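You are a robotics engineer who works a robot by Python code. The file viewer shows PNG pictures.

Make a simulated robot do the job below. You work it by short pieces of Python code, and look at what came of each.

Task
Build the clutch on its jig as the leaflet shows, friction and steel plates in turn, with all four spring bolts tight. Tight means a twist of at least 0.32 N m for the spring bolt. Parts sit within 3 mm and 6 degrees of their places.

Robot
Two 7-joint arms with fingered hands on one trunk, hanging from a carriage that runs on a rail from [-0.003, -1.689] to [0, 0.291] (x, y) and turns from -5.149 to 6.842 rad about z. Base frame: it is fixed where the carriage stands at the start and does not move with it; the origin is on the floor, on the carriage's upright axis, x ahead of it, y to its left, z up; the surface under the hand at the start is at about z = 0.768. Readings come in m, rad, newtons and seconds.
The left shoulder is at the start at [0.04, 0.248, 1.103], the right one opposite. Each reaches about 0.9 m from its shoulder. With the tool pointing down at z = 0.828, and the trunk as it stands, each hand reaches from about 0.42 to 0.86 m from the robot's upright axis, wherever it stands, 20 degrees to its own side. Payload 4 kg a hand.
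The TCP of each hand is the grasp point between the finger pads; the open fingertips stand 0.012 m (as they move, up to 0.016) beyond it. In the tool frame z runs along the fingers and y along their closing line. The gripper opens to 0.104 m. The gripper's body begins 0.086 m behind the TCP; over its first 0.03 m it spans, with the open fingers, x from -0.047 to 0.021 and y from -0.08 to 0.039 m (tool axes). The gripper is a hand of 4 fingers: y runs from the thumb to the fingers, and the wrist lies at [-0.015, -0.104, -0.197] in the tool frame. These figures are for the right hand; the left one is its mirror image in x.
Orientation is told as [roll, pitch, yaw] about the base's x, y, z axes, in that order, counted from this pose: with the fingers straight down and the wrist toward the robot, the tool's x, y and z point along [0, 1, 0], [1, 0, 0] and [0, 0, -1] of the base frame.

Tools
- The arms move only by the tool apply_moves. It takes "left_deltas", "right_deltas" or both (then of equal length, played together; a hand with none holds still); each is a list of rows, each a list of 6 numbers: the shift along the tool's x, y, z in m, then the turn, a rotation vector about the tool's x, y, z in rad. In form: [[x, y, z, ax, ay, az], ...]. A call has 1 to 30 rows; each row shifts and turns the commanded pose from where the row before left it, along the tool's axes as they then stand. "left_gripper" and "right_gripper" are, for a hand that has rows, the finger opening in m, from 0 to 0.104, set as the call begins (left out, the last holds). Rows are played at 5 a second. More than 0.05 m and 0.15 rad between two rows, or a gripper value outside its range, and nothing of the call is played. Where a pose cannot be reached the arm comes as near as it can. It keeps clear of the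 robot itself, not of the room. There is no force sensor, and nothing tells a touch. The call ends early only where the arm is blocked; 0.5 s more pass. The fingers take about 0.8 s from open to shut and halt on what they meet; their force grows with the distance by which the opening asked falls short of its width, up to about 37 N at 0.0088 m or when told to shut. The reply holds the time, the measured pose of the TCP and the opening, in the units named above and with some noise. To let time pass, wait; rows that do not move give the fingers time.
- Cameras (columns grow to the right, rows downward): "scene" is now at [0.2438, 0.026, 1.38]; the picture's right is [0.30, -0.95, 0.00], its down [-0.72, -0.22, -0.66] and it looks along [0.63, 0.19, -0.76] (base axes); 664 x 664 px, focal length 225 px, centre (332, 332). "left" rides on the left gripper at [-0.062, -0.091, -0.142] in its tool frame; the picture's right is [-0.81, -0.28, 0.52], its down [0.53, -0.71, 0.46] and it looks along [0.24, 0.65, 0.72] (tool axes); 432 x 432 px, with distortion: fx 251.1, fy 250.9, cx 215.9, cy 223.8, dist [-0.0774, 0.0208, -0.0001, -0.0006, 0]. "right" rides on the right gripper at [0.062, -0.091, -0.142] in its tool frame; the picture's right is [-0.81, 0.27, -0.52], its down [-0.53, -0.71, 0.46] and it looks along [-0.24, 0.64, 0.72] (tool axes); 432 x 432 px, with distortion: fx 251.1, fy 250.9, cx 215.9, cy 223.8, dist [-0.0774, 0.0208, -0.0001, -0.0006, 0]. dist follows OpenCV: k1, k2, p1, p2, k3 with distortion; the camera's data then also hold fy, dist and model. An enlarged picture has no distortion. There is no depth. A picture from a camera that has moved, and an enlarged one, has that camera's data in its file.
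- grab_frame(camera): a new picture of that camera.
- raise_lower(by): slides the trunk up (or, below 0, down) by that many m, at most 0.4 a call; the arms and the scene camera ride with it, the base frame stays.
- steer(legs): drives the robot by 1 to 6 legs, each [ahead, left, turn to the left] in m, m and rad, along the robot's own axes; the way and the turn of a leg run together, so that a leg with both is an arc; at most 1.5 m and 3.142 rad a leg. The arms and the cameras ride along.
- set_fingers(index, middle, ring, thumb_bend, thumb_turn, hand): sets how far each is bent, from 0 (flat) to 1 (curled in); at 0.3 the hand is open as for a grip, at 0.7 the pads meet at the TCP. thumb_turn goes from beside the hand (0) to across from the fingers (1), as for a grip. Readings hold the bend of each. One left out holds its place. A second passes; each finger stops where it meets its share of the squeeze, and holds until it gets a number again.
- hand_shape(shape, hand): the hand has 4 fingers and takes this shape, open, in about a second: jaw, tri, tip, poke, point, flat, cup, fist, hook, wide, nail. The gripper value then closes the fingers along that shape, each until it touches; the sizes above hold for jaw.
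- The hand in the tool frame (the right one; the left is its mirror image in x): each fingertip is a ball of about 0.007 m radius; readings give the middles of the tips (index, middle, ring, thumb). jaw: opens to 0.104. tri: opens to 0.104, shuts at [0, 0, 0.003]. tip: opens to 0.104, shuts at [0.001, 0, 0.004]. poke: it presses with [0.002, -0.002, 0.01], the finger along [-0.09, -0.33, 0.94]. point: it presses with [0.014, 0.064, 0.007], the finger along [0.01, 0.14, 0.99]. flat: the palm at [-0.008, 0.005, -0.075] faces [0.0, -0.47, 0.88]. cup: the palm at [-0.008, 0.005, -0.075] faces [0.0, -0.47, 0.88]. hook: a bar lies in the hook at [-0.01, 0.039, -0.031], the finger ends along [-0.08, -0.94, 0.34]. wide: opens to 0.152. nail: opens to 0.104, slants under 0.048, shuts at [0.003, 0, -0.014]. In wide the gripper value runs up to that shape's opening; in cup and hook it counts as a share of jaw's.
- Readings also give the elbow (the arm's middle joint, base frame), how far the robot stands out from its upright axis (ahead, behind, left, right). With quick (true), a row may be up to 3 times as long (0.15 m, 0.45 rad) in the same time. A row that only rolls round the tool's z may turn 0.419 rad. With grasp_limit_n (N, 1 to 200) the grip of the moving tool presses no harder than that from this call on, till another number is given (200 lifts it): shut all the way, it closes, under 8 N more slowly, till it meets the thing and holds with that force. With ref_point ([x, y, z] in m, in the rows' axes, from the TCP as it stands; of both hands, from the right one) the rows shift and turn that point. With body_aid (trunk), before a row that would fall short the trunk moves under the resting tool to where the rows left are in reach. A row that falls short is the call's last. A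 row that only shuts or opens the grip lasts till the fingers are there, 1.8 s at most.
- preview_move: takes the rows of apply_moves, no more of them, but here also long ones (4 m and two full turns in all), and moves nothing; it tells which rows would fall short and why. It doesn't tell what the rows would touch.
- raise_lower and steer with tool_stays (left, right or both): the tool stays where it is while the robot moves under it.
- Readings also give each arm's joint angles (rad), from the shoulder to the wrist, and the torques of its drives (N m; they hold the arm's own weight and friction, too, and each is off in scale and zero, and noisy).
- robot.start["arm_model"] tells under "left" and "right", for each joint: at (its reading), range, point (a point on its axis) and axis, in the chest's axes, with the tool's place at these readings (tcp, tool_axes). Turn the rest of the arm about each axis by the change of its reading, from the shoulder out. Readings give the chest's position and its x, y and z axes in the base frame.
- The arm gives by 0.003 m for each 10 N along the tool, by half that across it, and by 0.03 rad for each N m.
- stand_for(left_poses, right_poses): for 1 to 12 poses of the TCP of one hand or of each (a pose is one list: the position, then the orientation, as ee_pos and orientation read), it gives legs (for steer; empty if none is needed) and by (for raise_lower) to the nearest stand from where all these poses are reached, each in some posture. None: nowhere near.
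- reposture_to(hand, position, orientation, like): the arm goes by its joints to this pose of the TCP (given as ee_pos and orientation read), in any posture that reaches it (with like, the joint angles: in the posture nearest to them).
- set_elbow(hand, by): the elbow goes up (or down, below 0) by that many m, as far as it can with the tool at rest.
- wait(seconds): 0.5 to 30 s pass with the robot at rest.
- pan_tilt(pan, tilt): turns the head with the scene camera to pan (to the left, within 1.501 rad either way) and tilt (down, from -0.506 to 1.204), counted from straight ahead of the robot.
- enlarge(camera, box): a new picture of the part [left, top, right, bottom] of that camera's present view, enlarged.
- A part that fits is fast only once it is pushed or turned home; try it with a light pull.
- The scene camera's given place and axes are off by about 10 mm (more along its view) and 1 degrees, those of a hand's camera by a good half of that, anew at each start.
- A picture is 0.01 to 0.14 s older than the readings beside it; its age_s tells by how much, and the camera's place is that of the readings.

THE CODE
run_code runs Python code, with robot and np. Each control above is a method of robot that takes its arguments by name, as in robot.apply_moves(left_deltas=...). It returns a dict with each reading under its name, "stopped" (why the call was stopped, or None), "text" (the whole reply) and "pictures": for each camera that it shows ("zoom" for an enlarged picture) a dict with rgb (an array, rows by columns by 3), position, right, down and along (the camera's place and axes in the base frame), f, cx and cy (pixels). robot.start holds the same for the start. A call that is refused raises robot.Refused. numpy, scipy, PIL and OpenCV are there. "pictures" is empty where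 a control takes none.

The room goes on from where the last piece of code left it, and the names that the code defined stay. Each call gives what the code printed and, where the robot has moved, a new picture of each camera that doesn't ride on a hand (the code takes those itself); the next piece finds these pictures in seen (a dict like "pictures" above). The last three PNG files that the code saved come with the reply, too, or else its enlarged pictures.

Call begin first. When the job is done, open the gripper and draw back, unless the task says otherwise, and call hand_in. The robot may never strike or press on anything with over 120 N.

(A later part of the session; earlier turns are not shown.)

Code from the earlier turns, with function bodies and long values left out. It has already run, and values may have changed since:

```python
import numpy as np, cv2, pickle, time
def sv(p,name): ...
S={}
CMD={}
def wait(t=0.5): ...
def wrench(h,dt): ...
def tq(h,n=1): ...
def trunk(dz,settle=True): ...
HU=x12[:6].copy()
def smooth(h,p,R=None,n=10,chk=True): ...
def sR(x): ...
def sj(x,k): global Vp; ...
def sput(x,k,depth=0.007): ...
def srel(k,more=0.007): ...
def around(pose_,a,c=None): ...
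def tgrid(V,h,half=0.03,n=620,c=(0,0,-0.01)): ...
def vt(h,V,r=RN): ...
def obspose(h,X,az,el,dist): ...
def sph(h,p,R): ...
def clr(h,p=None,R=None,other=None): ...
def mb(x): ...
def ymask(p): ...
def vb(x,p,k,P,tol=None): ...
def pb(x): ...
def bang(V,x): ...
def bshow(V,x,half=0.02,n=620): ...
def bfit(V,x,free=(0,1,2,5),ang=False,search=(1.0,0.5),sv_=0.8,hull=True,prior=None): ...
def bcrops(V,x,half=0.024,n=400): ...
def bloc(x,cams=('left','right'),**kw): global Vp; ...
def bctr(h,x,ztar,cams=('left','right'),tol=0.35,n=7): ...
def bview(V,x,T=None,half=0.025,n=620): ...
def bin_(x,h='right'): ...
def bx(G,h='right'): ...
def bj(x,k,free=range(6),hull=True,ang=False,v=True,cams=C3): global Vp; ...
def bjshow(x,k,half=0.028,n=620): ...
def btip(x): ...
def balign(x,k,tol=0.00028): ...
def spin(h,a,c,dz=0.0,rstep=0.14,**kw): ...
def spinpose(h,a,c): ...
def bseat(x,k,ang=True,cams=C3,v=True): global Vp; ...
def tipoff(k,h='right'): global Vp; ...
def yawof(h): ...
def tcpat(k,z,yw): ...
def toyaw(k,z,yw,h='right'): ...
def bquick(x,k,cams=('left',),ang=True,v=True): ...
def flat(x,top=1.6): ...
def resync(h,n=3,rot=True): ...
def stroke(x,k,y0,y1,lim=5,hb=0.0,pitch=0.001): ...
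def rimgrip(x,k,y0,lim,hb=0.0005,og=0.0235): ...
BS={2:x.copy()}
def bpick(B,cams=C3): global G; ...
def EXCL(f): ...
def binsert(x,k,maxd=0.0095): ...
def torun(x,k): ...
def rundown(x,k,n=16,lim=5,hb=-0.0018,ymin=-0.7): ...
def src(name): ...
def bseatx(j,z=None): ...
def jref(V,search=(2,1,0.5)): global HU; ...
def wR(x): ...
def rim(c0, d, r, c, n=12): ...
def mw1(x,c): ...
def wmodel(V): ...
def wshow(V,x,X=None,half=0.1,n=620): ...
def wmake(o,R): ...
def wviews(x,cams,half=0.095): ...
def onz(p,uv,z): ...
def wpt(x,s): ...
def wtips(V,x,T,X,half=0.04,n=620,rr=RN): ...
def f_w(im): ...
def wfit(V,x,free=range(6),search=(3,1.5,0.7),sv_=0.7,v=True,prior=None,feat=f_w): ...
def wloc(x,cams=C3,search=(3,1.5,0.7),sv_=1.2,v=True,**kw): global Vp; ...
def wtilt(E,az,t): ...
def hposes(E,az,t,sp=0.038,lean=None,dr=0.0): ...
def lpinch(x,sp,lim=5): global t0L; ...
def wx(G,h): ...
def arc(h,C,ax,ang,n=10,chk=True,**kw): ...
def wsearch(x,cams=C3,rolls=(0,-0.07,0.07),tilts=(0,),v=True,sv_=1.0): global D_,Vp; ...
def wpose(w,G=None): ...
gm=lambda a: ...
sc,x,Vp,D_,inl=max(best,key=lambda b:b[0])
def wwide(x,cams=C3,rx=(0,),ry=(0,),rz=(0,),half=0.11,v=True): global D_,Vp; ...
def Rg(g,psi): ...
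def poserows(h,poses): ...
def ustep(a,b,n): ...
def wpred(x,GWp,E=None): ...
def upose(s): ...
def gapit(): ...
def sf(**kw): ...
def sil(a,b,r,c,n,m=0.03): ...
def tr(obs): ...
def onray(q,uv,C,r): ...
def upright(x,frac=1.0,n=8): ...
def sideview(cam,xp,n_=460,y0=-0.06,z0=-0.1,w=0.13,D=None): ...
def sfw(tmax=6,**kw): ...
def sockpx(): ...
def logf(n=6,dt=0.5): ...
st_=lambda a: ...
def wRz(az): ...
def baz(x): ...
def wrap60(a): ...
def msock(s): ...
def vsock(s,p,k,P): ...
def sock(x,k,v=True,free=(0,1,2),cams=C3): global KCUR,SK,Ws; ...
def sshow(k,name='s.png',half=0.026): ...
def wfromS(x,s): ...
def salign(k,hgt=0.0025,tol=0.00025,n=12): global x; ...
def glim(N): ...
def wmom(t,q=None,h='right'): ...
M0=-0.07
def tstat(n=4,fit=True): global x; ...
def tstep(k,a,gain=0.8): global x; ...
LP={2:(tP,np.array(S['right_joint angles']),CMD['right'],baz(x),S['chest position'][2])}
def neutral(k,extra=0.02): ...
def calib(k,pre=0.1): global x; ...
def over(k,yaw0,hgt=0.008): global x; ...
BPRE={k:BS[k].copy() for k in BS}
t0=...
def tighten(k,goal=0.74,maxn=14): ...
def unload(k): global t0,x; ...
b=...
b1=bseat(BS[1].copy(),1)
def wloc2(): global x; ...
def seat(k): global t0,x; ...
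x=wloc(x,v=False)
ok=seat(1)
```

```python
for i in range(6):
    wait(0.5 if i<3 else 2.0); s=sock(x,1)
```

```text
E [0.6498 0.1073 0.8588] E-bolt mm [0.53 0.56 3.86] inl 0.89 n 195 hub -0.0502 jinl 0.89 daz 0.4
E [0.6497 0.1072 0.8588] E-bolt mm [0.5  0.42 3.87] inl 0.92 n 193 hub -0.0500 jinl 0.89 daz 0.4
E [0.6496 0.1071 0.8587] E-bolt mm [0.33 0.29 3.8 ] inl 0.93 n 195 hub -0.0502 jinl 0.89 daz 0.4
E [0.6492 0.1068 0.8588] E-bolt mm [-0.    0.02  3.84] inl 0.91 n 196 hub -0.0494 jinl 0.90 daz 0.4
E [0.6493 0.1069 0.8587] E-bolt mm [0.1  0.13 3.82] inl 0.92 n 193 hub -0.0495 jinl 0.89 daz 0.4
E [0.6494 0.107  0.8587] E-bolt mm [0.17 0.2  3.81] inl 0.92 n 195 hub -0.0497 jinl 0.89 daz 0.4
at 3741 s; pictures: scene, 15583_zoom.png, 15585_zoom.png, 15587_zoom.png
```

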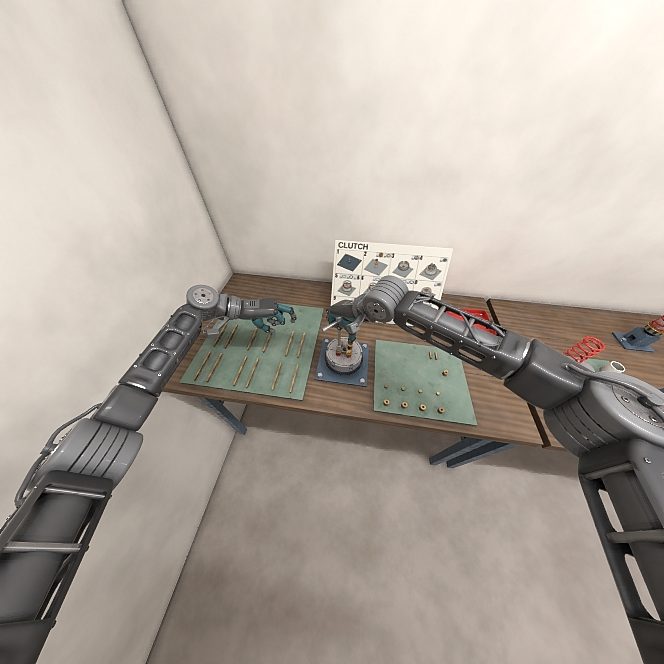

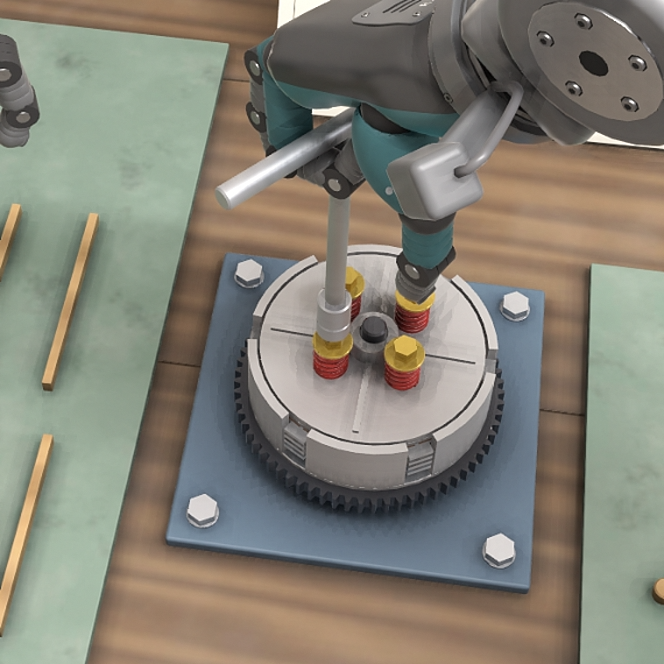

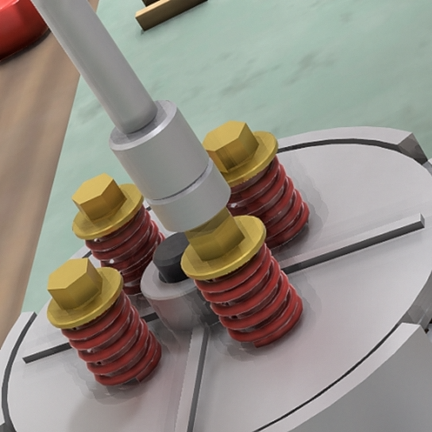

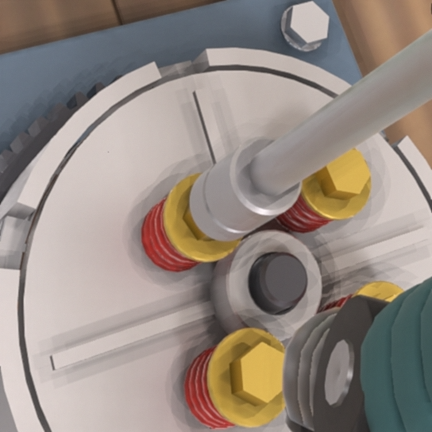

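```python
def sink(k):
    global x
    s=sock(x,k,v=False); x=wfromS(x,s)
    dz=s[2]-BS[k][2]+0.003; trunk(-dz); x[2]-=dz; tstat(1); wloc2(); s=sock(x,k); x=wfromS(x,s); h=s[2]-BS[k][2]
    if h>-0.002: print('not on'); sshow(k); return False
    trunk(-(h+0.0063+0.003)); x[2]-=h+0.0063; tstat(1); wloc2(); s=sock(x,k); x=wfromS(x,s); sshow(k)
    return s[2]-BS[k][2]<-0.005
t0=tq('right',4); ok=sink(1); print(ok)
```

```text
yaw 0.811 (lag 0.005) Mz 0.07  F [-0.2 -0.1  0.1] bend [0.98, 0.35, 0.97, 0.49] | baz 137.7 tilt [ 0.001 -0.004] Ez 0.8515 inl 0.70 T [ -4.1   8.  -51.7]
E [0.6494 0.1069 0.8515] E-bolt mm [ 0.18  0.16 -3.44] inl 0.93 n 201 hub -0.0501 jinl 0.87 daz 0.9
yaw 0.813 (lag 0.007) Mz 0.14  F [0.1 0.5 1. ] bend [0.98, 0.35, 0.97, 0.49] | baz 137.4 tilt [0.006 0.   ] Ez 0.8481 inl 0.77 T [ -5.1   6.8 -52.7]
E [0.6493 0.1068 0.8488] E-bolt mm [ 0.09  0.03 -6.17] inl 0.93 n 208 hub -0.0504 jinl 0.89 daz 0.7
True
at 3746 s; pictures: scene, s.png
```

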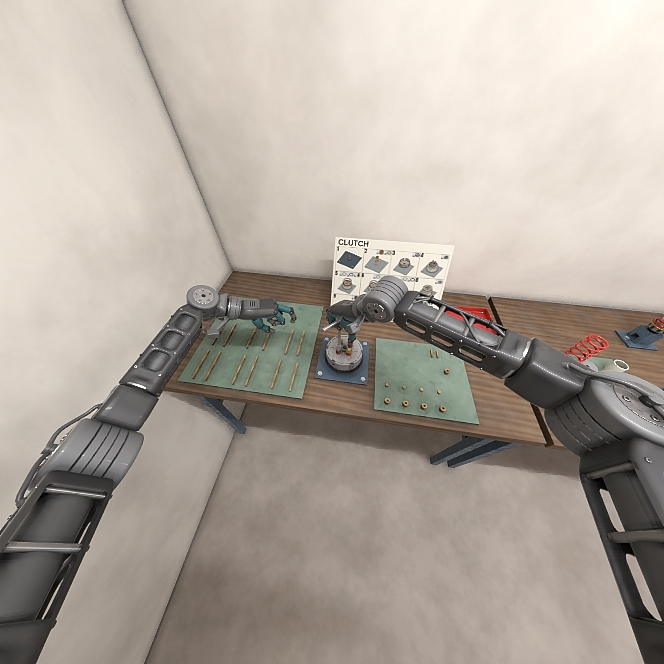

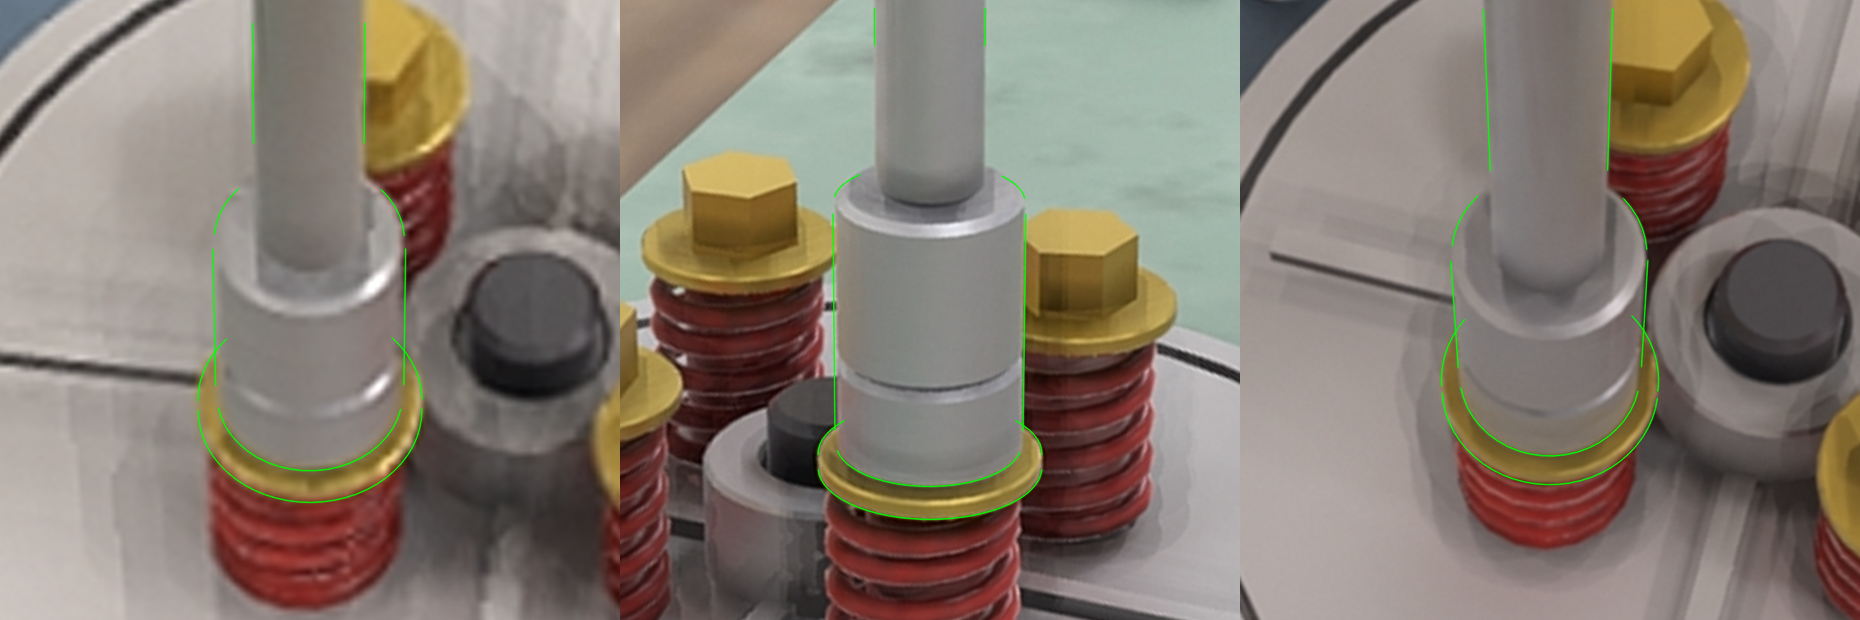

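```python
def tighten(k,goal=0.82,maxn=24,play_=3):
    a0=baz(x)+wrap60(BS[k][5]-baz(x)); m=0
    for i in range(maxn):
        tstep(k,-0.09 if i<play_ else -0.06 if m<0.45 else -0.035 if m<0.62 else -0.022); m=tstat(2 if m<0.3 else 5); tr=np.degrees(a0-baz(x))
        if np.linalg.norm(wR(x)[:2,2])>0.05 or wpt(x,0.142)[2]>0.8505 or wfit.inl<0.55: print('check'); return False
        if m>goal: break
    tP=tq('right',10); LP[k]=(tP,np.array(S['right_joint angles']),CMD['right'],baz(x),S['chest position'][2]); print('peak %.2f bar turned %.1f'%(wmom(tP)[0][2]-M0,tr)); return m>goal
glim(200); t0=tq('right',4); ok=tighten(1); sv(wshow(Vp,x),'w.png')
```

```text
yaw 0.720 (lag 0.004) Mz 0.05  F [-0.2 -0.4  0.1] bend [0.98, 0.35, 0.97, 0.49] | baz 137.1 tilt [0.006 0.008] Ez 0.8465 inl 0.79 T [ -6.1   6.7 -51.2]
yaw 0.634 (lag 0.008) Mz 0.04  F [-0.3 -0.3  0.3] bend [0.98, 0.35, 0.97, 0.49] | baz 135.7 tilt [0.011 0.009] Ez 0.8465 inl 0.77 T [ -5.8   5.8 -52.4]
yaw 0.542 (lag 0.006) Mz 0.06  F [-0.4  0.4  0.3] bend [0.98, 0.35, 0.97, 0.49] | baz 133.7 tilt [0.006 0.007] Ez 0.8472 inl 0.77 T [ -7.1   4.1 -51.4]
yaw 0.481 (lag 0.005) Mz 0.13  F [-0.4  0.4  0.2] bend [0.98, 0.35, 0.97, 0.49] | baz 131.8 tilt [0.    0.007] Ez 0.8469 inl 0.80 T [ -6.    4.4 -52.5]
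yaw 0.424 (lag 0.008) Mz 0.13  F [-0.7  0.5  0.2] bend [0.97, 0.35, 0.97, 0.49] | baz 129.6 tilt [-0.003  0.003] Ez 0.8476 inl 0.77 T [ -7.2   5.4 -52.3]
yaw 0.365 (lag 0.009) Mz 0.05  F [-0.4 -0.1 -1.3] bend [0.97, 0.35, 0.97, 0.49] | baz 127.2 tilt [ 0.005 -0.004] Ez 0.8480 inl 0.79 T [ -6.4   3.6 -52.5]
yaw 0.306 (lag 0.010) Mz 0.24  F [-0.6  0.2 -1.2] bend [0.98, 0.35, 0.97, 0.49] | baz 125.8 tilt [0.002 0.002] Ez 0.8480 inl 0.76 T [ -5.4   3.  -53.2]
yaw 0.250 (lag 0.014) Mz 0.25  F [ 0.1  1.  -1. ] bend [0.98, 0.35, 0.97, 0.49] | baz 124.5 tilt [0.002 0.   ] Ez 0.8488 inl 0.75 T [ -5.2   2.4 -55.5]
yaw 0.189 (lag 0.013) Mz 0.35  F [-0.   1.  -1.7] bend [0.97, 0.35, 0.97, 0.48] | baz 121.5 tilt [ 0.003 -0.001] Ez 0.8479 inl 0.80 T [ -5.7   3.2 -54.4]
yaw 0.135 (lag 0.019) Mz 0.48  F [ 0.5  1.2 -0.8] bend [0.97, 0.35, 0.97, 0.48] | baz 119.2 tilt [0.002 0.003] Ez 0.8482 inl 0.68 T [ -6.3   2.6 -52.7]
yaw 0.100 (lag 0.019) Mz 0.46  F [-0.2  0.7 -2. ] bend [0.97, 0.35, 0.97, 0.48] | baz 116.2 tilt [ 0.    -0.001] Ez 0.8475 inl 0.73 T [ -6.7   4.  -53.8]
yaw 0.062 (lag 0.016) Mz 0.62  F [ 0.4  1.7 -2.5] bend [0.97, 0.35, 0.97, 0.48] | baz 113.8 tilt [-0.001  0.003] Ez 0.8461 inl 0.78 T [ -6.8   3.5 -51.1]
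yaw 0.034 (lag 0.023) Mz 0.64  F [ 0.6  1.8 -2.5] bend [0.97, 0.35, 0.97, 0.48] | baz 112.5 tilt [-0.001  0.006] Ez 0.8467 inl 0.76 T [ -6.3   3.5 -52.6]
yaw 0.015 (lag 0.026) Mz 0.64  F [ 0.7  1.5 -2.6] bend [0.97, 0.35, 0.97, 0.48] | baz 111.7 tilt [-0.     0.004] Ez 0.8461 inl 0.78 T [ -6.5   3.7 -52.2]
yaw -0.009 (lag 0.024) Mz 0.63  F [ 1.3  1.2 -2.6] bend [0.97, 0.35, 0.97, 0.48] | baz 110.9 tilt [0.    0.004] Ez 0.8468 inl 0.79 T [ -7.    3.5 -52.2]
yaw -0.032 (lag 0.023) Mz 0.55  F [ 1.1  0.3 -2.3] bend [0.97, 0.35, 0.97, 0.48] | baz 109.6 tilt [ 0.001 -0.001] Ez 0.8459 inl 0.79 T [ -7.2   2.1 -52. ]
yaw -0.070 (lag 0.020) Mz 0.59  F [ 1.4  0.3 -2.6] bend [0.97, 0.35, 0.97, 0.48] | baz 108.0 tilt [-0.002  0.001] Ez 0.8466 inl 0.76 T [ -7.4   2.  -52.8]
yaw -0.100 (lag 0.025) Mz 0.56  F [ 1.6  0.2 -2.9] bend [0.97, 0.35, 0.97, 0.48] | baz 105.9 tilt [ 0.    -0.001] Ez 0.8459 inl 0.75 T [ -7.2   2.2 -52. ]
yaw -0.140 (lag 0.020) Mz 0.70  F [ 1.9  1.1 -2.9] bend [0.97, 0.35, 0.97, 0.48] | baz 104.1 tilt [0.003 0.   ] Ez 0.8462 inl 0.77 T [ -6.9   1.8 -52.5]
yaw -0.156 (lag 0.026) Mz 0.84  F [ 2.1  1.3 -3.2] bend [0.97, 0.35, 0.97, 0.48] | baz 103.8 tilt [ 0.003 -0.   ] Ez 0.8466 inl 0.78 T [ -7.5   0.8 -52.7]
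peak 0.77 bar turned 33.1
at 3808 s; pictures: scene, w.png
```

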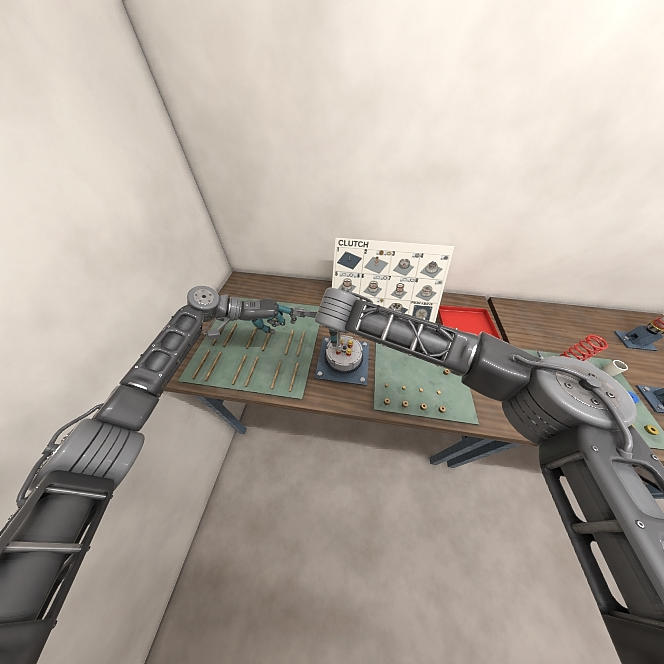

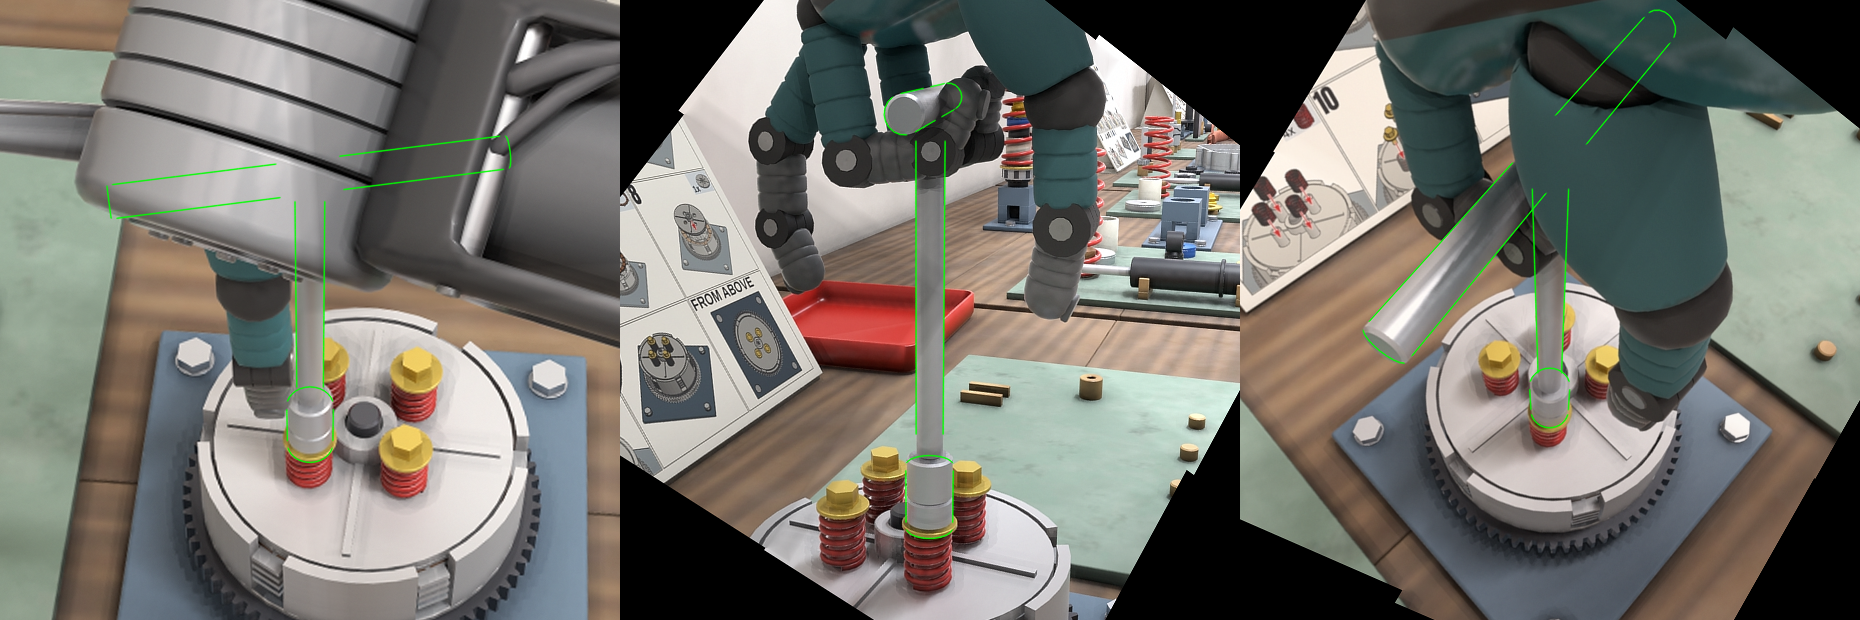

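```python
k=1; tstep(1,-0.02); m=tstat(6); tP=tq('right',10); LP[k]=(tP,np.array(S['right_joint angles']),CMD['right'],baz(x),S['chest position'][2])
ok=unload(1); print(ok)
if ok:
    calib(1); x=wloc(x); KCUR=1; b=BS[1].copy(); b[5]-=np.radians(28); b=bseat(b,1); print('turned deg %.1f top %.4f'%(np.degrees(b[5]-BPRE[1][5]),b[2])); sv(bjshow(b,1),'b.png')
else: sv(wshow(Vp,x),'w.png')
```

```text
yaw -0.172 (lag 0.030) Mz 0.78  F [ 2.5  0.5 -3.1] bend [0.97, 0.35, 0.97, 0.48] | baz 103.7 tilt [ 0.005 -0.001] Ez 0.8464 inl 0.79 T [ -7.7   1.1 -52.6]
yaw -0.104 (lag 0.018) Mz 0.42  F [ 0.8  0.5 -2.4] bend [0.97, 0.35, 0.97, 0.48] | baz 104.3 tilt [-0.003 -0.003] Ez 0.8460 inl 0.76 T [ -7.3   1.8 -52.1]
yaw -0.037 (lag 0.005) Mz 0.16  F [ 0.1  0.2 -2.3] bend [0.97, 0.35, 0.97, 0.48] | baz 105.1 tilt [-0.009 -0.003] Ez 0.8461 inl 0.79 T [ -6.2   3.  -52.2]
yaw 0.043 (lag 0.005) Mz 0.04  F [ 0.  -0.3 -1.6] bend [0.97, 0.35, 0.98, 0.48] | baz 105.6 tilt [-0.007 -0.006] Ez 0.8469 inl 0.80 T [ -5.3   6.3 -52.1]
neutral turn 0.231 shift [-8.5 -4.8  0. ]
yaw 0.270 (lag 0.001) Mz -0.02  F [0.2 0.2 0.1] bend [0.98, 0.35, 0.97, 0.48] | baz 106.7 tilt [0.004 0.002] Ez 0.8466 inl 0.77 T [ -6.3   9.3 -51.8]
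yaw 0.275 (lag 0.006) Mz 0.00  F [ 0.2 -0.1 -0.3] bend [0.98, 0.35, 0.97, 0.48] | baz 106.8 tilt [0.003 0.002] Ez 0.8468 inl 0.79 T [ -6.3   8.8 -52.1]
yaw 0.273 (lag 0.004) Mz -0.08  F [-0.2 -0.2 -1.7] bend [0.98, 0.35, 0.97, 0.48] | baz 106.5 tilt [ 0.013 -0.001] Ez 0.8511 inl 0.84 T [ -5.2   9.1 -49.6]
yaw 0.271 (lag 0.002) Mz -0.03  F [-0.4 -0.1 -1.4] bend [0.98, 0.35, 0.97, 0.48] | baz 106.4 tilt [0.003 0.006] Ez 0.8595 inl 0.74 T [ -6.5   9.4 -48.8]
T [0.6478 0.1067 1.0174] shaft [ 0.014  0.01  -1.   ] bar [-0.281  0.96   0.006] inl 0.79 n 373
True
dq [ 0.    -0.009 -0.008 -0.009 -0.006 -0.008  0.028] dz 0.030 dt [ 0.62 -0.31  1.12 -0.08  0.09 -0.26  0.7 ]
F [ 1.52 -0.24 -1.82] M at T [-0.2   0.04  0.69] wrist-only 0.74
T [0.6572 0.1076 1.0168] shaft [ 0.001  0.002 -1.   ] bar [0.19  0.982 0.002] inl 0.86 n 370
top 0.85485 gap to post mm 0.87 ang -27.453 inl 0.83 n 315 ref 0.92 hub -0.049
turned deg -29.8 top 0.8549
at 3849 s; pictures: scene, b.png
```

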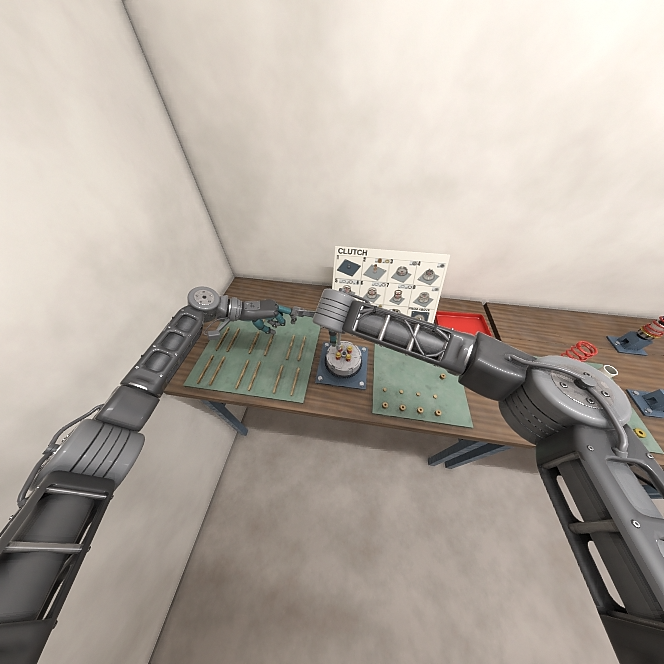

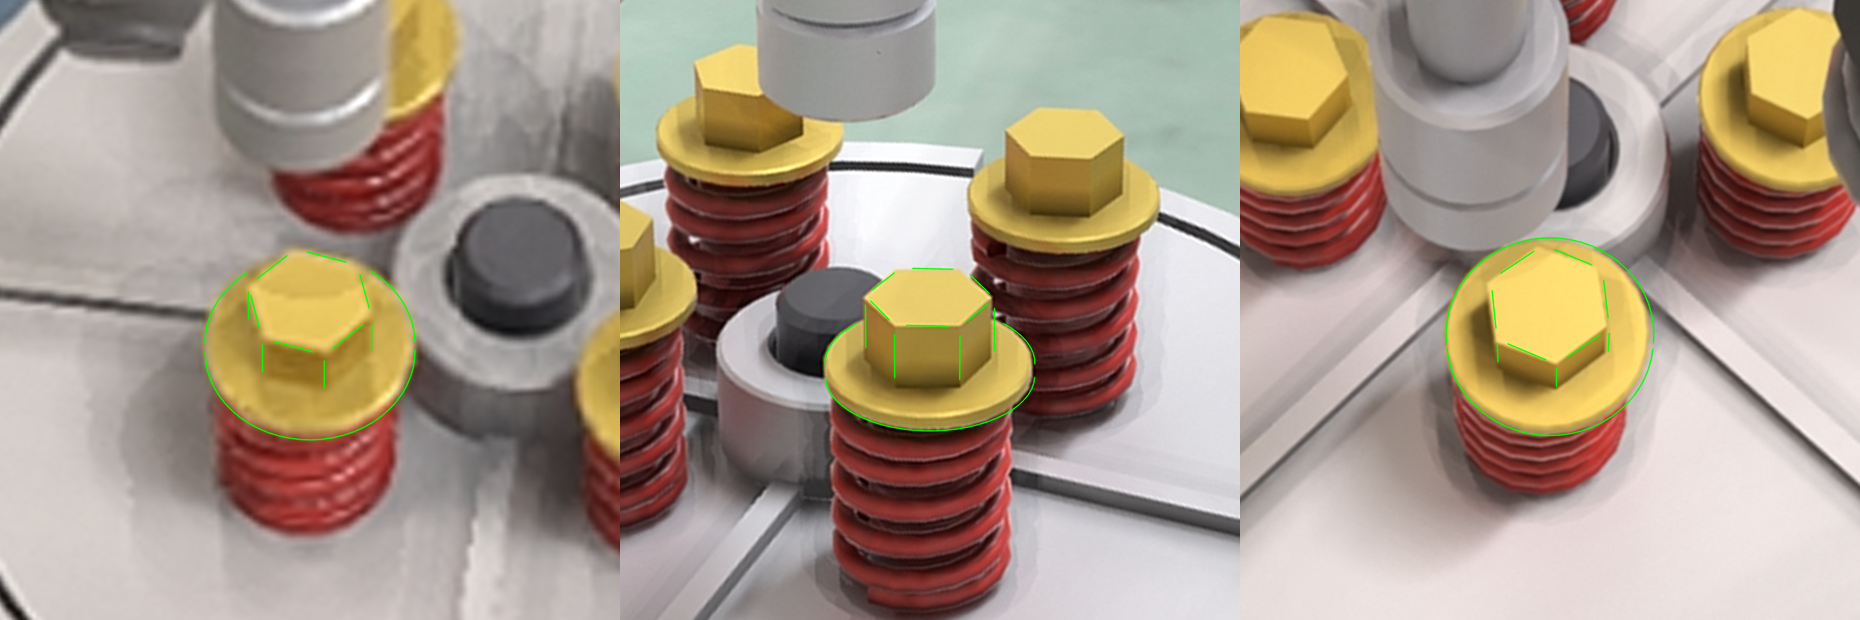

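```python
BS[1]=b.copy(); KCUR=3; b1=bseat(BS[3].copy(),3); print(np.degrees(b1[5]-BS[3][5])); BS[3][5]=(BS[3][5]+b1[5])/2; KCUR=None
def retrunk(z=1.165):
    global x
    dz=S['chest position'][2]-z; print('chest',S['chest position'][2])
    if dz>0.005:
        smooth('right',CMD['right'][0]+[0,0,dz],None,n=10); trunk(-dz); wait(1.0); x=wloc(x,v=False)
def salign(k,hgt=0.003,tol=0.00028,n=10):
    global x
    B=[]
    for it in range(n+1):
        s=sock(x,k); x=wfromS(x,s); b=bseatx(k,HU); e=s[:3]-b[:3]; B.append(s[:3]-CMD['right'][0])
        if (np.linalg.norm(e[:2])<tol and e[2]<hgt+0.003) or it==n: break
        c=b[:3]+[0,0,hgt+0.0008*(1 if it%2 else -1)]-np.mean(B[-4:],0)
        smooth('right',c,None,n=5,chk=False); wait(3.5); x[:3]+=c+np.mean(B[-4:],0)-s[:3]
    return e
x=wloc(x,v=False); retrunk(); over(3,1.0,hgt=0.005); wait(3); e=salign(3); sshow(3)
```

```text
top 0.85497 gap to post mm 0.98 ang -25.621 inl 0.87 n 225 ref 0.90 hub -0.054
1.0664302518853412
chest 1.2138
T [0.6819 0.0706 1.0153] shaft [ 0.001  0.004 -1.   ] bar [-0.88   0.474  0.002] inl 0.81 n 478
yaw 1.065 daz 0.2 {'table': 163, 'jig': 123, 'posts': 85, 'leaf': 240, 'hand': 146}
T [0.6806 0.0709 1.0026] shaft [ 0.001  0.005 -1.   ] bar [-0.88   0.474  0.001] inl 0.80 n 457
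daz 0.2
E [0.679  0.0712 0.8626] E-bolt mm [-2.31  0.11  7.7 ] inl 0.78 n 205 hub -0.0554 jinl 0.84 daz 0.2
E [0.6812 0.0711 0.8566] E-bolt mm [-0.07  0.    1.68] inl 0.81 n 210 hub -0.0571 jinl 0.84 daz 0.2
at 3870 s; pictures: scene, s.png
```

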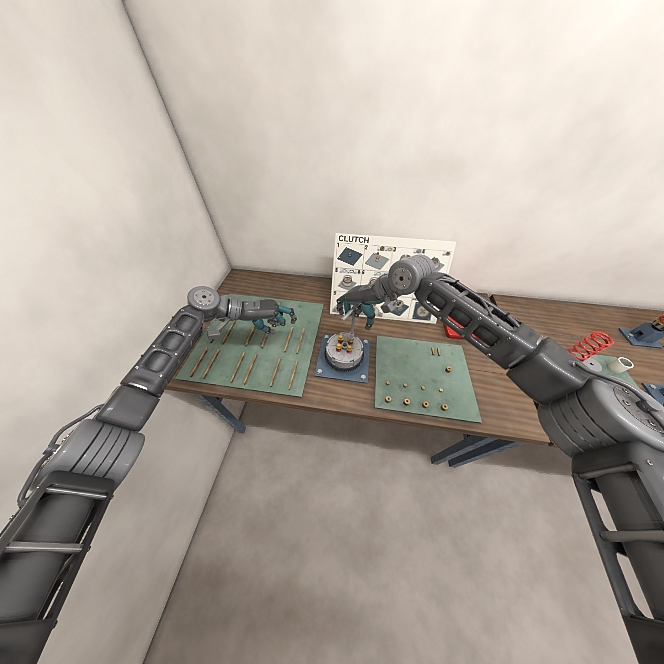

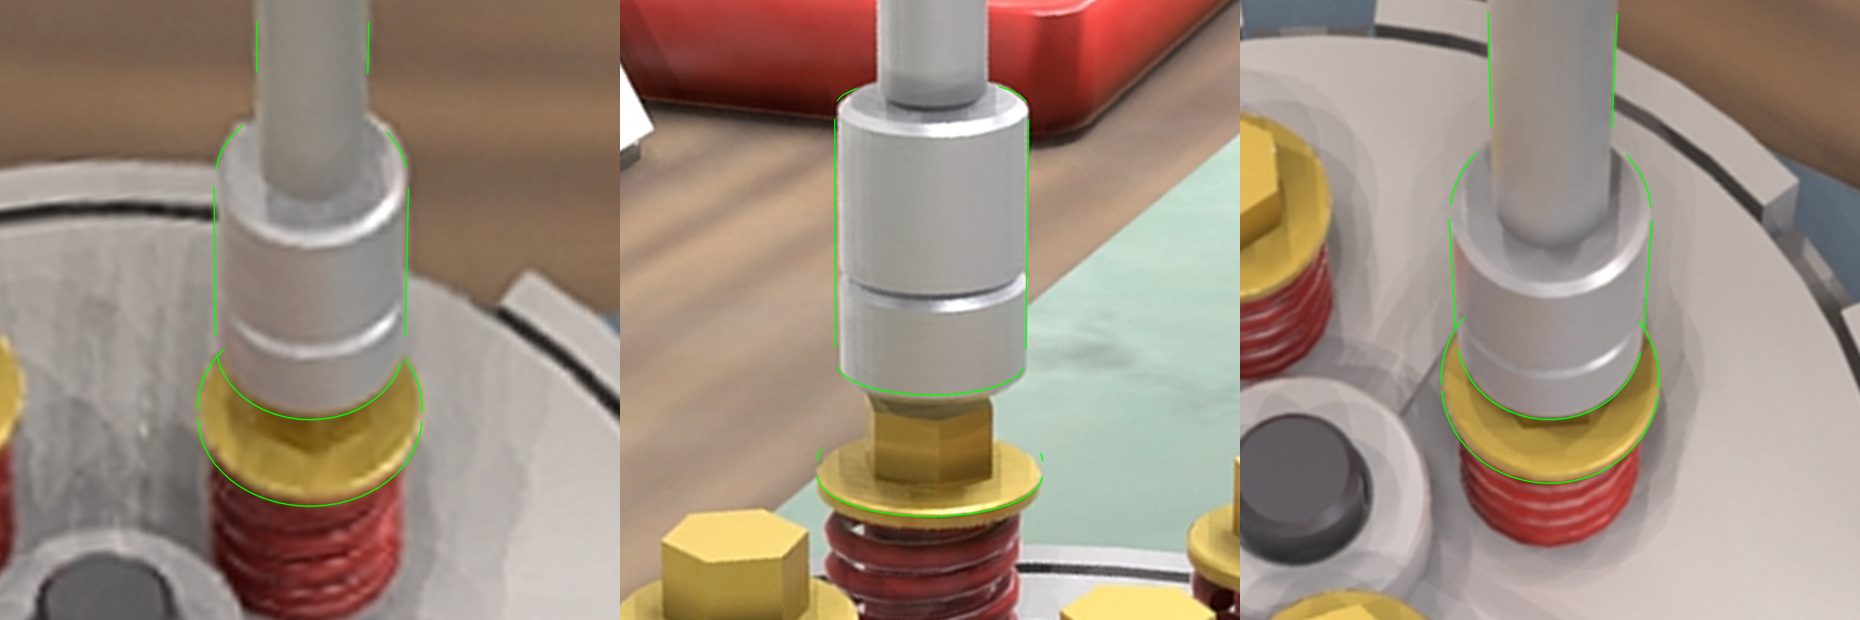

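```python
t0=tq('right',4); ok=sink(3); print(ok); sv(wshow(Vp,x),'w.png')
```

```text
yaw 1.065 (lag 0.007) Mz 0.27  F [-0.2 -0.1 -0. ] bend [0.98, 0.35, 0.97, 0.49] | baz 151.8 tilt [0.002 0.   ] Ez 0.8510 inl 0.81 T [ -6.    9.1 -49.9]
E [0.6813 0.0711 0.8532] E-bolt mm [ 0.01  0.01 -1.67] inl 0.86 n 206 hub -0.0556 jinl 0.89 daz 0.4
not on
False
at 3874 s; pictures: scene, s.png, w.png
```

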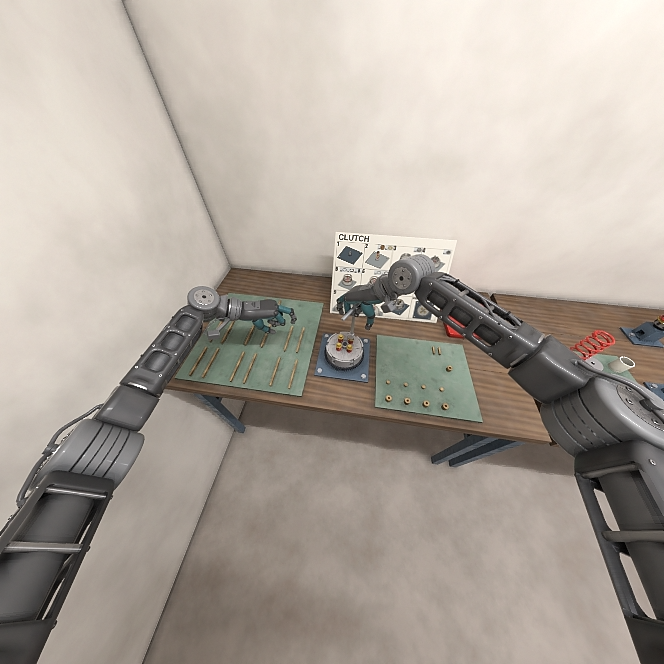

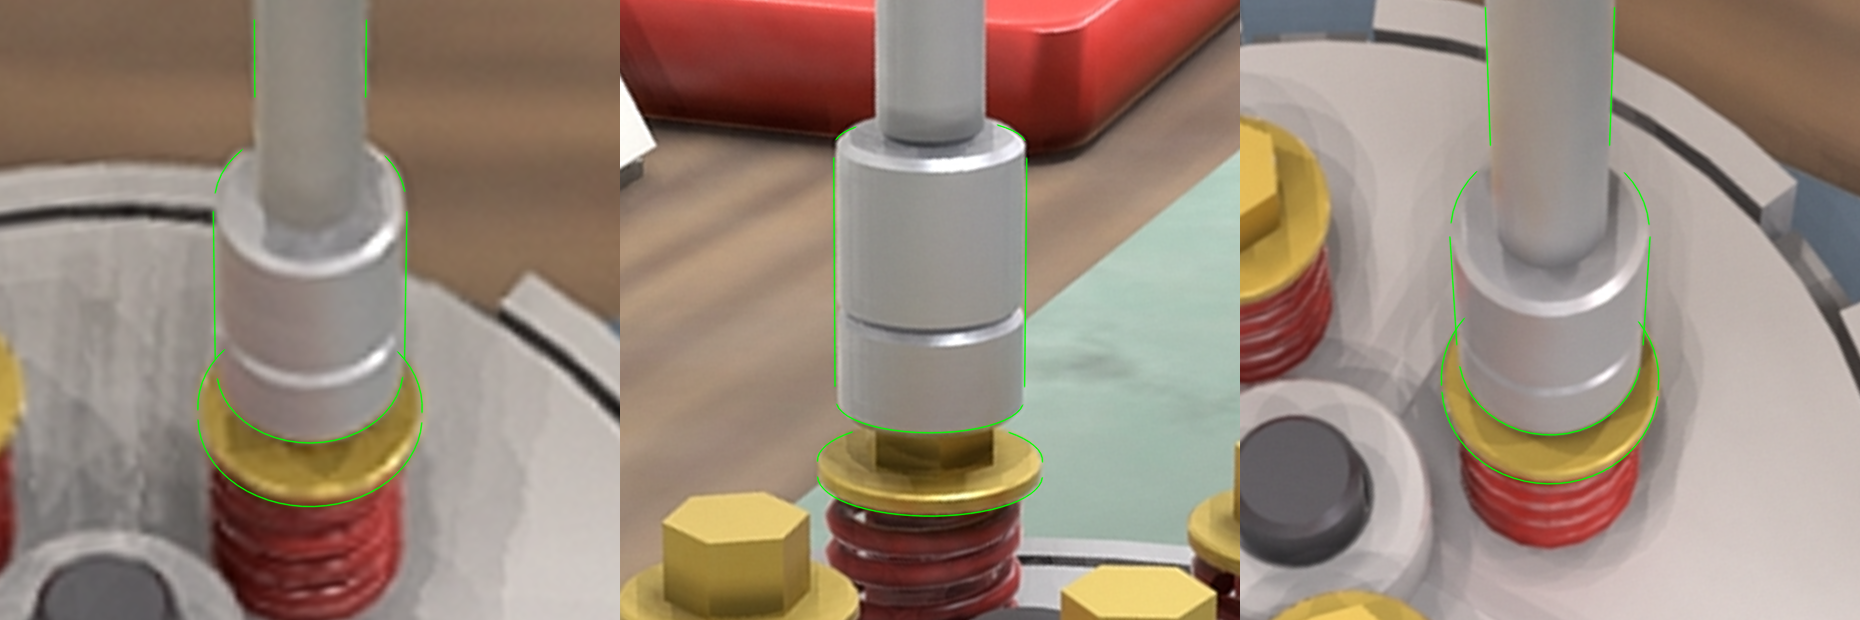

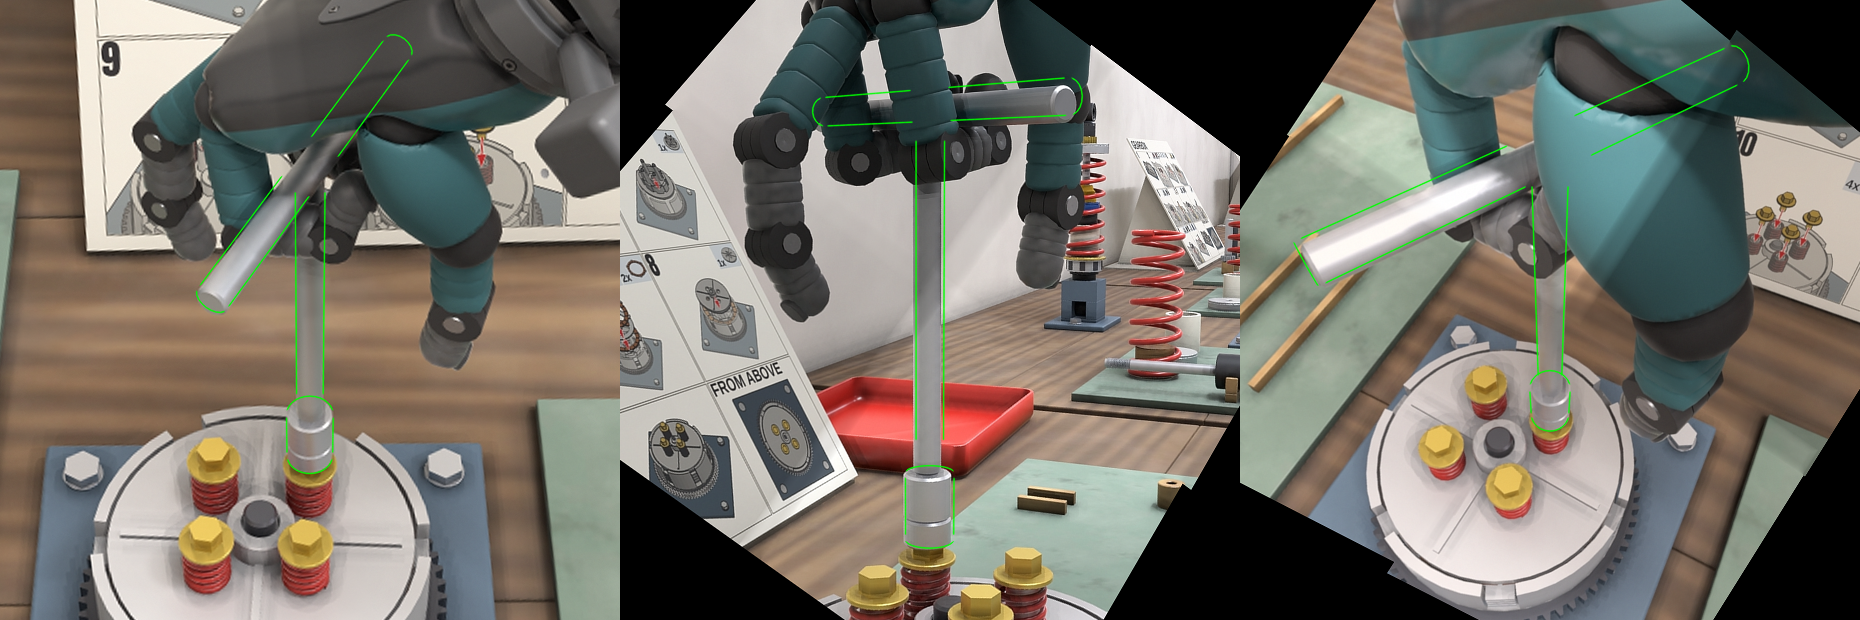

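```python
ok=sink(3); print(ok)
if ok:
    glim(200); t0=tq('right',4); ok=tighten(3,goal=0.85); sv(wshow(Vp,x),'w.png')
```

```text
yaw 1.065 (lag 0.007) Mz 0.24  F [ 0.1 -0.2  0.1] bend [0.98, 0.35, 0.97, 0.49] | baz 151.8 tilt [-0.  0.] Ez 0.8486 inl 0.77 T [ -6.8   8.5 -48. ]
E [0.6814 0.0711 0.8515] E-bolt mm [ 0.06 -0.04 -3.45] inl 0.89 n 208 hub -0.0553 jinl 0.88 daz 0.2
yaw 1.065 (lag 0.007) Mz 0.17  F [0.3 0.2 0.9] bend [0.98, 0.35, 0.97, 0.49] | baz 151.7 tilt [0.003 0.001] Ez 0.8461 inl 0.81 T [ -7.4   8.5 -51.8]
E [0.6817 0.071  0.8488] E-bolt mm [ 0.34 -0.06 -6.07] inl 0.90 n 206 hub -0.0556 jinl 0.90 daz 0.2
True
yaw 0.974 (lag 0.006) Mz 0.17  F [-0.5 -0.5  0.4] bend [0.98, 0.35, 0.97, 0.49] | baz 151.5 tilt [0.008 0.01 ] Ez 0.8465 inl 0.81 T [ -6.5   7.2 -51.9]
yaw 0.882 (lag 0.004) Mz 0.11  F [-0.9 -0.3  0.4] bend [0.98, 0.35, 0.97, 0.49] | baz 150.6 tilt [0.012 0.016] Ez 0.8468 inl 0.82 T [ -6.3   4.7 -53.6]
yaw 0.796 (lag 0.008) Mz 0.16  F [-1.4 -0.2  0.1] bend [0.98, 0.35, 0.97, 0.49] | baz 148.1 tilt [-0.     0.006] Ez 0.8462 inl 0.79 T [ -7.4   3.6 -50.8]
yaw 0.730 (lag 0.002) Mz 0.20  F [-1.4 -0.5  0.1] bend [0.98, 0.35, 0.97, 0.49] | baz 146.4 tilt [0.003 0.008] Ez 0.8462 inl 0.77 T [ -7.8   3.1 -50.9]
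yaw 0.676 (lag 0.008) Mz 0.18  F [-1.7 -0.4 -0.1] bend [0.98, 0.35, 0.97, 0.49] | baz 144.3 tilt [0.    0.003] Ez 0.8462 inl 0.83 T [ -7.    5.3 -50.9]
yaw 0.621 (lag 0.013) Mz 0.19  F [-1.4 -0.7  0.5] bend [0.98, 0.35, 0.97, 0.49] | baz 142.2 tilt [0.004 0.   ] Ez 0.8464 inl 0.81 T [ -7.6   3.6 -51.1]
yaw 0.558 (lag 0.010) Mz 0.28  F [-2.1 -0.4 -0.8] bend [0.98, 0.35, 0.97, 0.49] | baz 139.7 tilt [0.004 0.004] Ez 0.8462 inl 0.79 T [ -9.1   4.3 -53. ]
yaw 0.502 (lag 0.014) Mz 0.30  F [-2.7 -0.4 -1.7] bend [0.98, 0.35, 0.97, 0.49] | baz 137.9 tilt [0. 0.] Ez 0.8467 inl 0.81 T [ -6.8   4.1 -53.3]
yaw 0.441 (lag 0.013) Mz 0.40  F [-2.3 -0.4 -1.3] bend [0.98, 0.35, 0.97, 0.49] | baz 135.4 tilt [0.004 0.002] Ez 0.8469 inl 0.83 T [ -6.9   4.2 -53.5]
yaw 0.383 (lag 0.015) Mz 0.38  F [-2.9 -0.8 -1.4] bend [0.98, 0.35, 0.97, 0.49] | baz 134.2 tilt [-0.001 -0.001] Ez 0.8479 inl 0.75 T [ -7.8   1.9 -53.3]
yaw 0.331 (lag 0.023) Mz 0.49  F [-1.9  0.4 -2. ] bend [0.98, 0.35, 0.97, 0.49] | baz 131.5 tilt [0.004 0.   ] Ez 0.8481 inl 0.73 T [ -7.3   1.6 -53.6]
yaw 0.295 (lag 0.022) Mz 0.55  F [-2.2  0.4 -2. ] bend [0.98, 0.35, 0.97, 0.48] | baz 128.9 tilt [ 0.003 -0.001] Ez 0.8467 inl 0.75 T [ -9.4   3.9 -53.9]
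yaw 0.261 (lag 0.023) Mz 0.57  F [-2.6  0.1 -1.8] bend [0.98, 0.35, 0.97, 0.48] | baz 126.6 tilt [-0.  0.] Ez 0.8459 inl 0.78 T [ -7.7   2.4 -52.6]
yaw 0.227 (lag 0.024) Mz 0.65  F [-2.1  1.1 -2. ] bend [0.98, 0.35, 0.97, 0.48] | baz 125.5 tilt [-0.004  0.007] Ez 0.8468 inl 0.73 T [ -7.6   1.3 -53.5]
yaw 0.206 (lag 0.025) Mz 0.52  F [-1.7 -0.4 -2.9] bend [0.98, 0.35, 0.97, 0.48] | baz 124.0 tilt [-0.     0.004] Ez 0.8469 inl 0.68 T [ -8.2   1.5 -54.3]
yaw 0.167 (lag 0.021) Mz 0.57  F [-1.4 -0.2 -2. ] bend [0.98, 0.35, 0.97, 0.48] | baz 123.4 tilt [-0.001  0.009] Ez 0.8482 inl 0.69 T [ -7.8   1.6 -55.7]
yaw 0.136 (lag 0.025) Mz 0.43  F [-1.3 -1.9 -1.7] bend [0.98, 0.35, 0.97, 0.48] | baz 122.2 tilt [-0.003  0.003] Ez 0.8489 inl 0.63 T [ -7.9   2.2 -56.1]
yaw 0.082 (lag 0.031) Mz 0.68  F [-0.9 -0.6 -2.6] bend [0.98, 0.35, 0.97, 0.48] | baz 119.6 tilt [-0.     0.005] Ez 0.8475 inl 0.71 T [ -8.4   1.8 -54.6]
yaw 0.064 (lag 0.035) Mz 0.67  F [-0.9 -1.9 -3.7] bend [0.97, 0.35, 0.97, 0.48] | baz 118.7 tilt [ 0.003 -0.004] Ez 0.8469 inl 0.75 T [ -9.7   0.1 -53.1]
yaw 0.046 (lag 0.039) Mz 0.89  F [-1.2 -0.5 -2.3] bend [0.97, 0.35, 0.97, 0.48] | baz 118.3 tilt [0.001 0.003] Ez 0.8462 inl 0.71 T [ -8.3   0.9 -52.6]
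peak 0.93 bar turned 33.3
at 3938 s; pictures: scene, s.png, w.png
```

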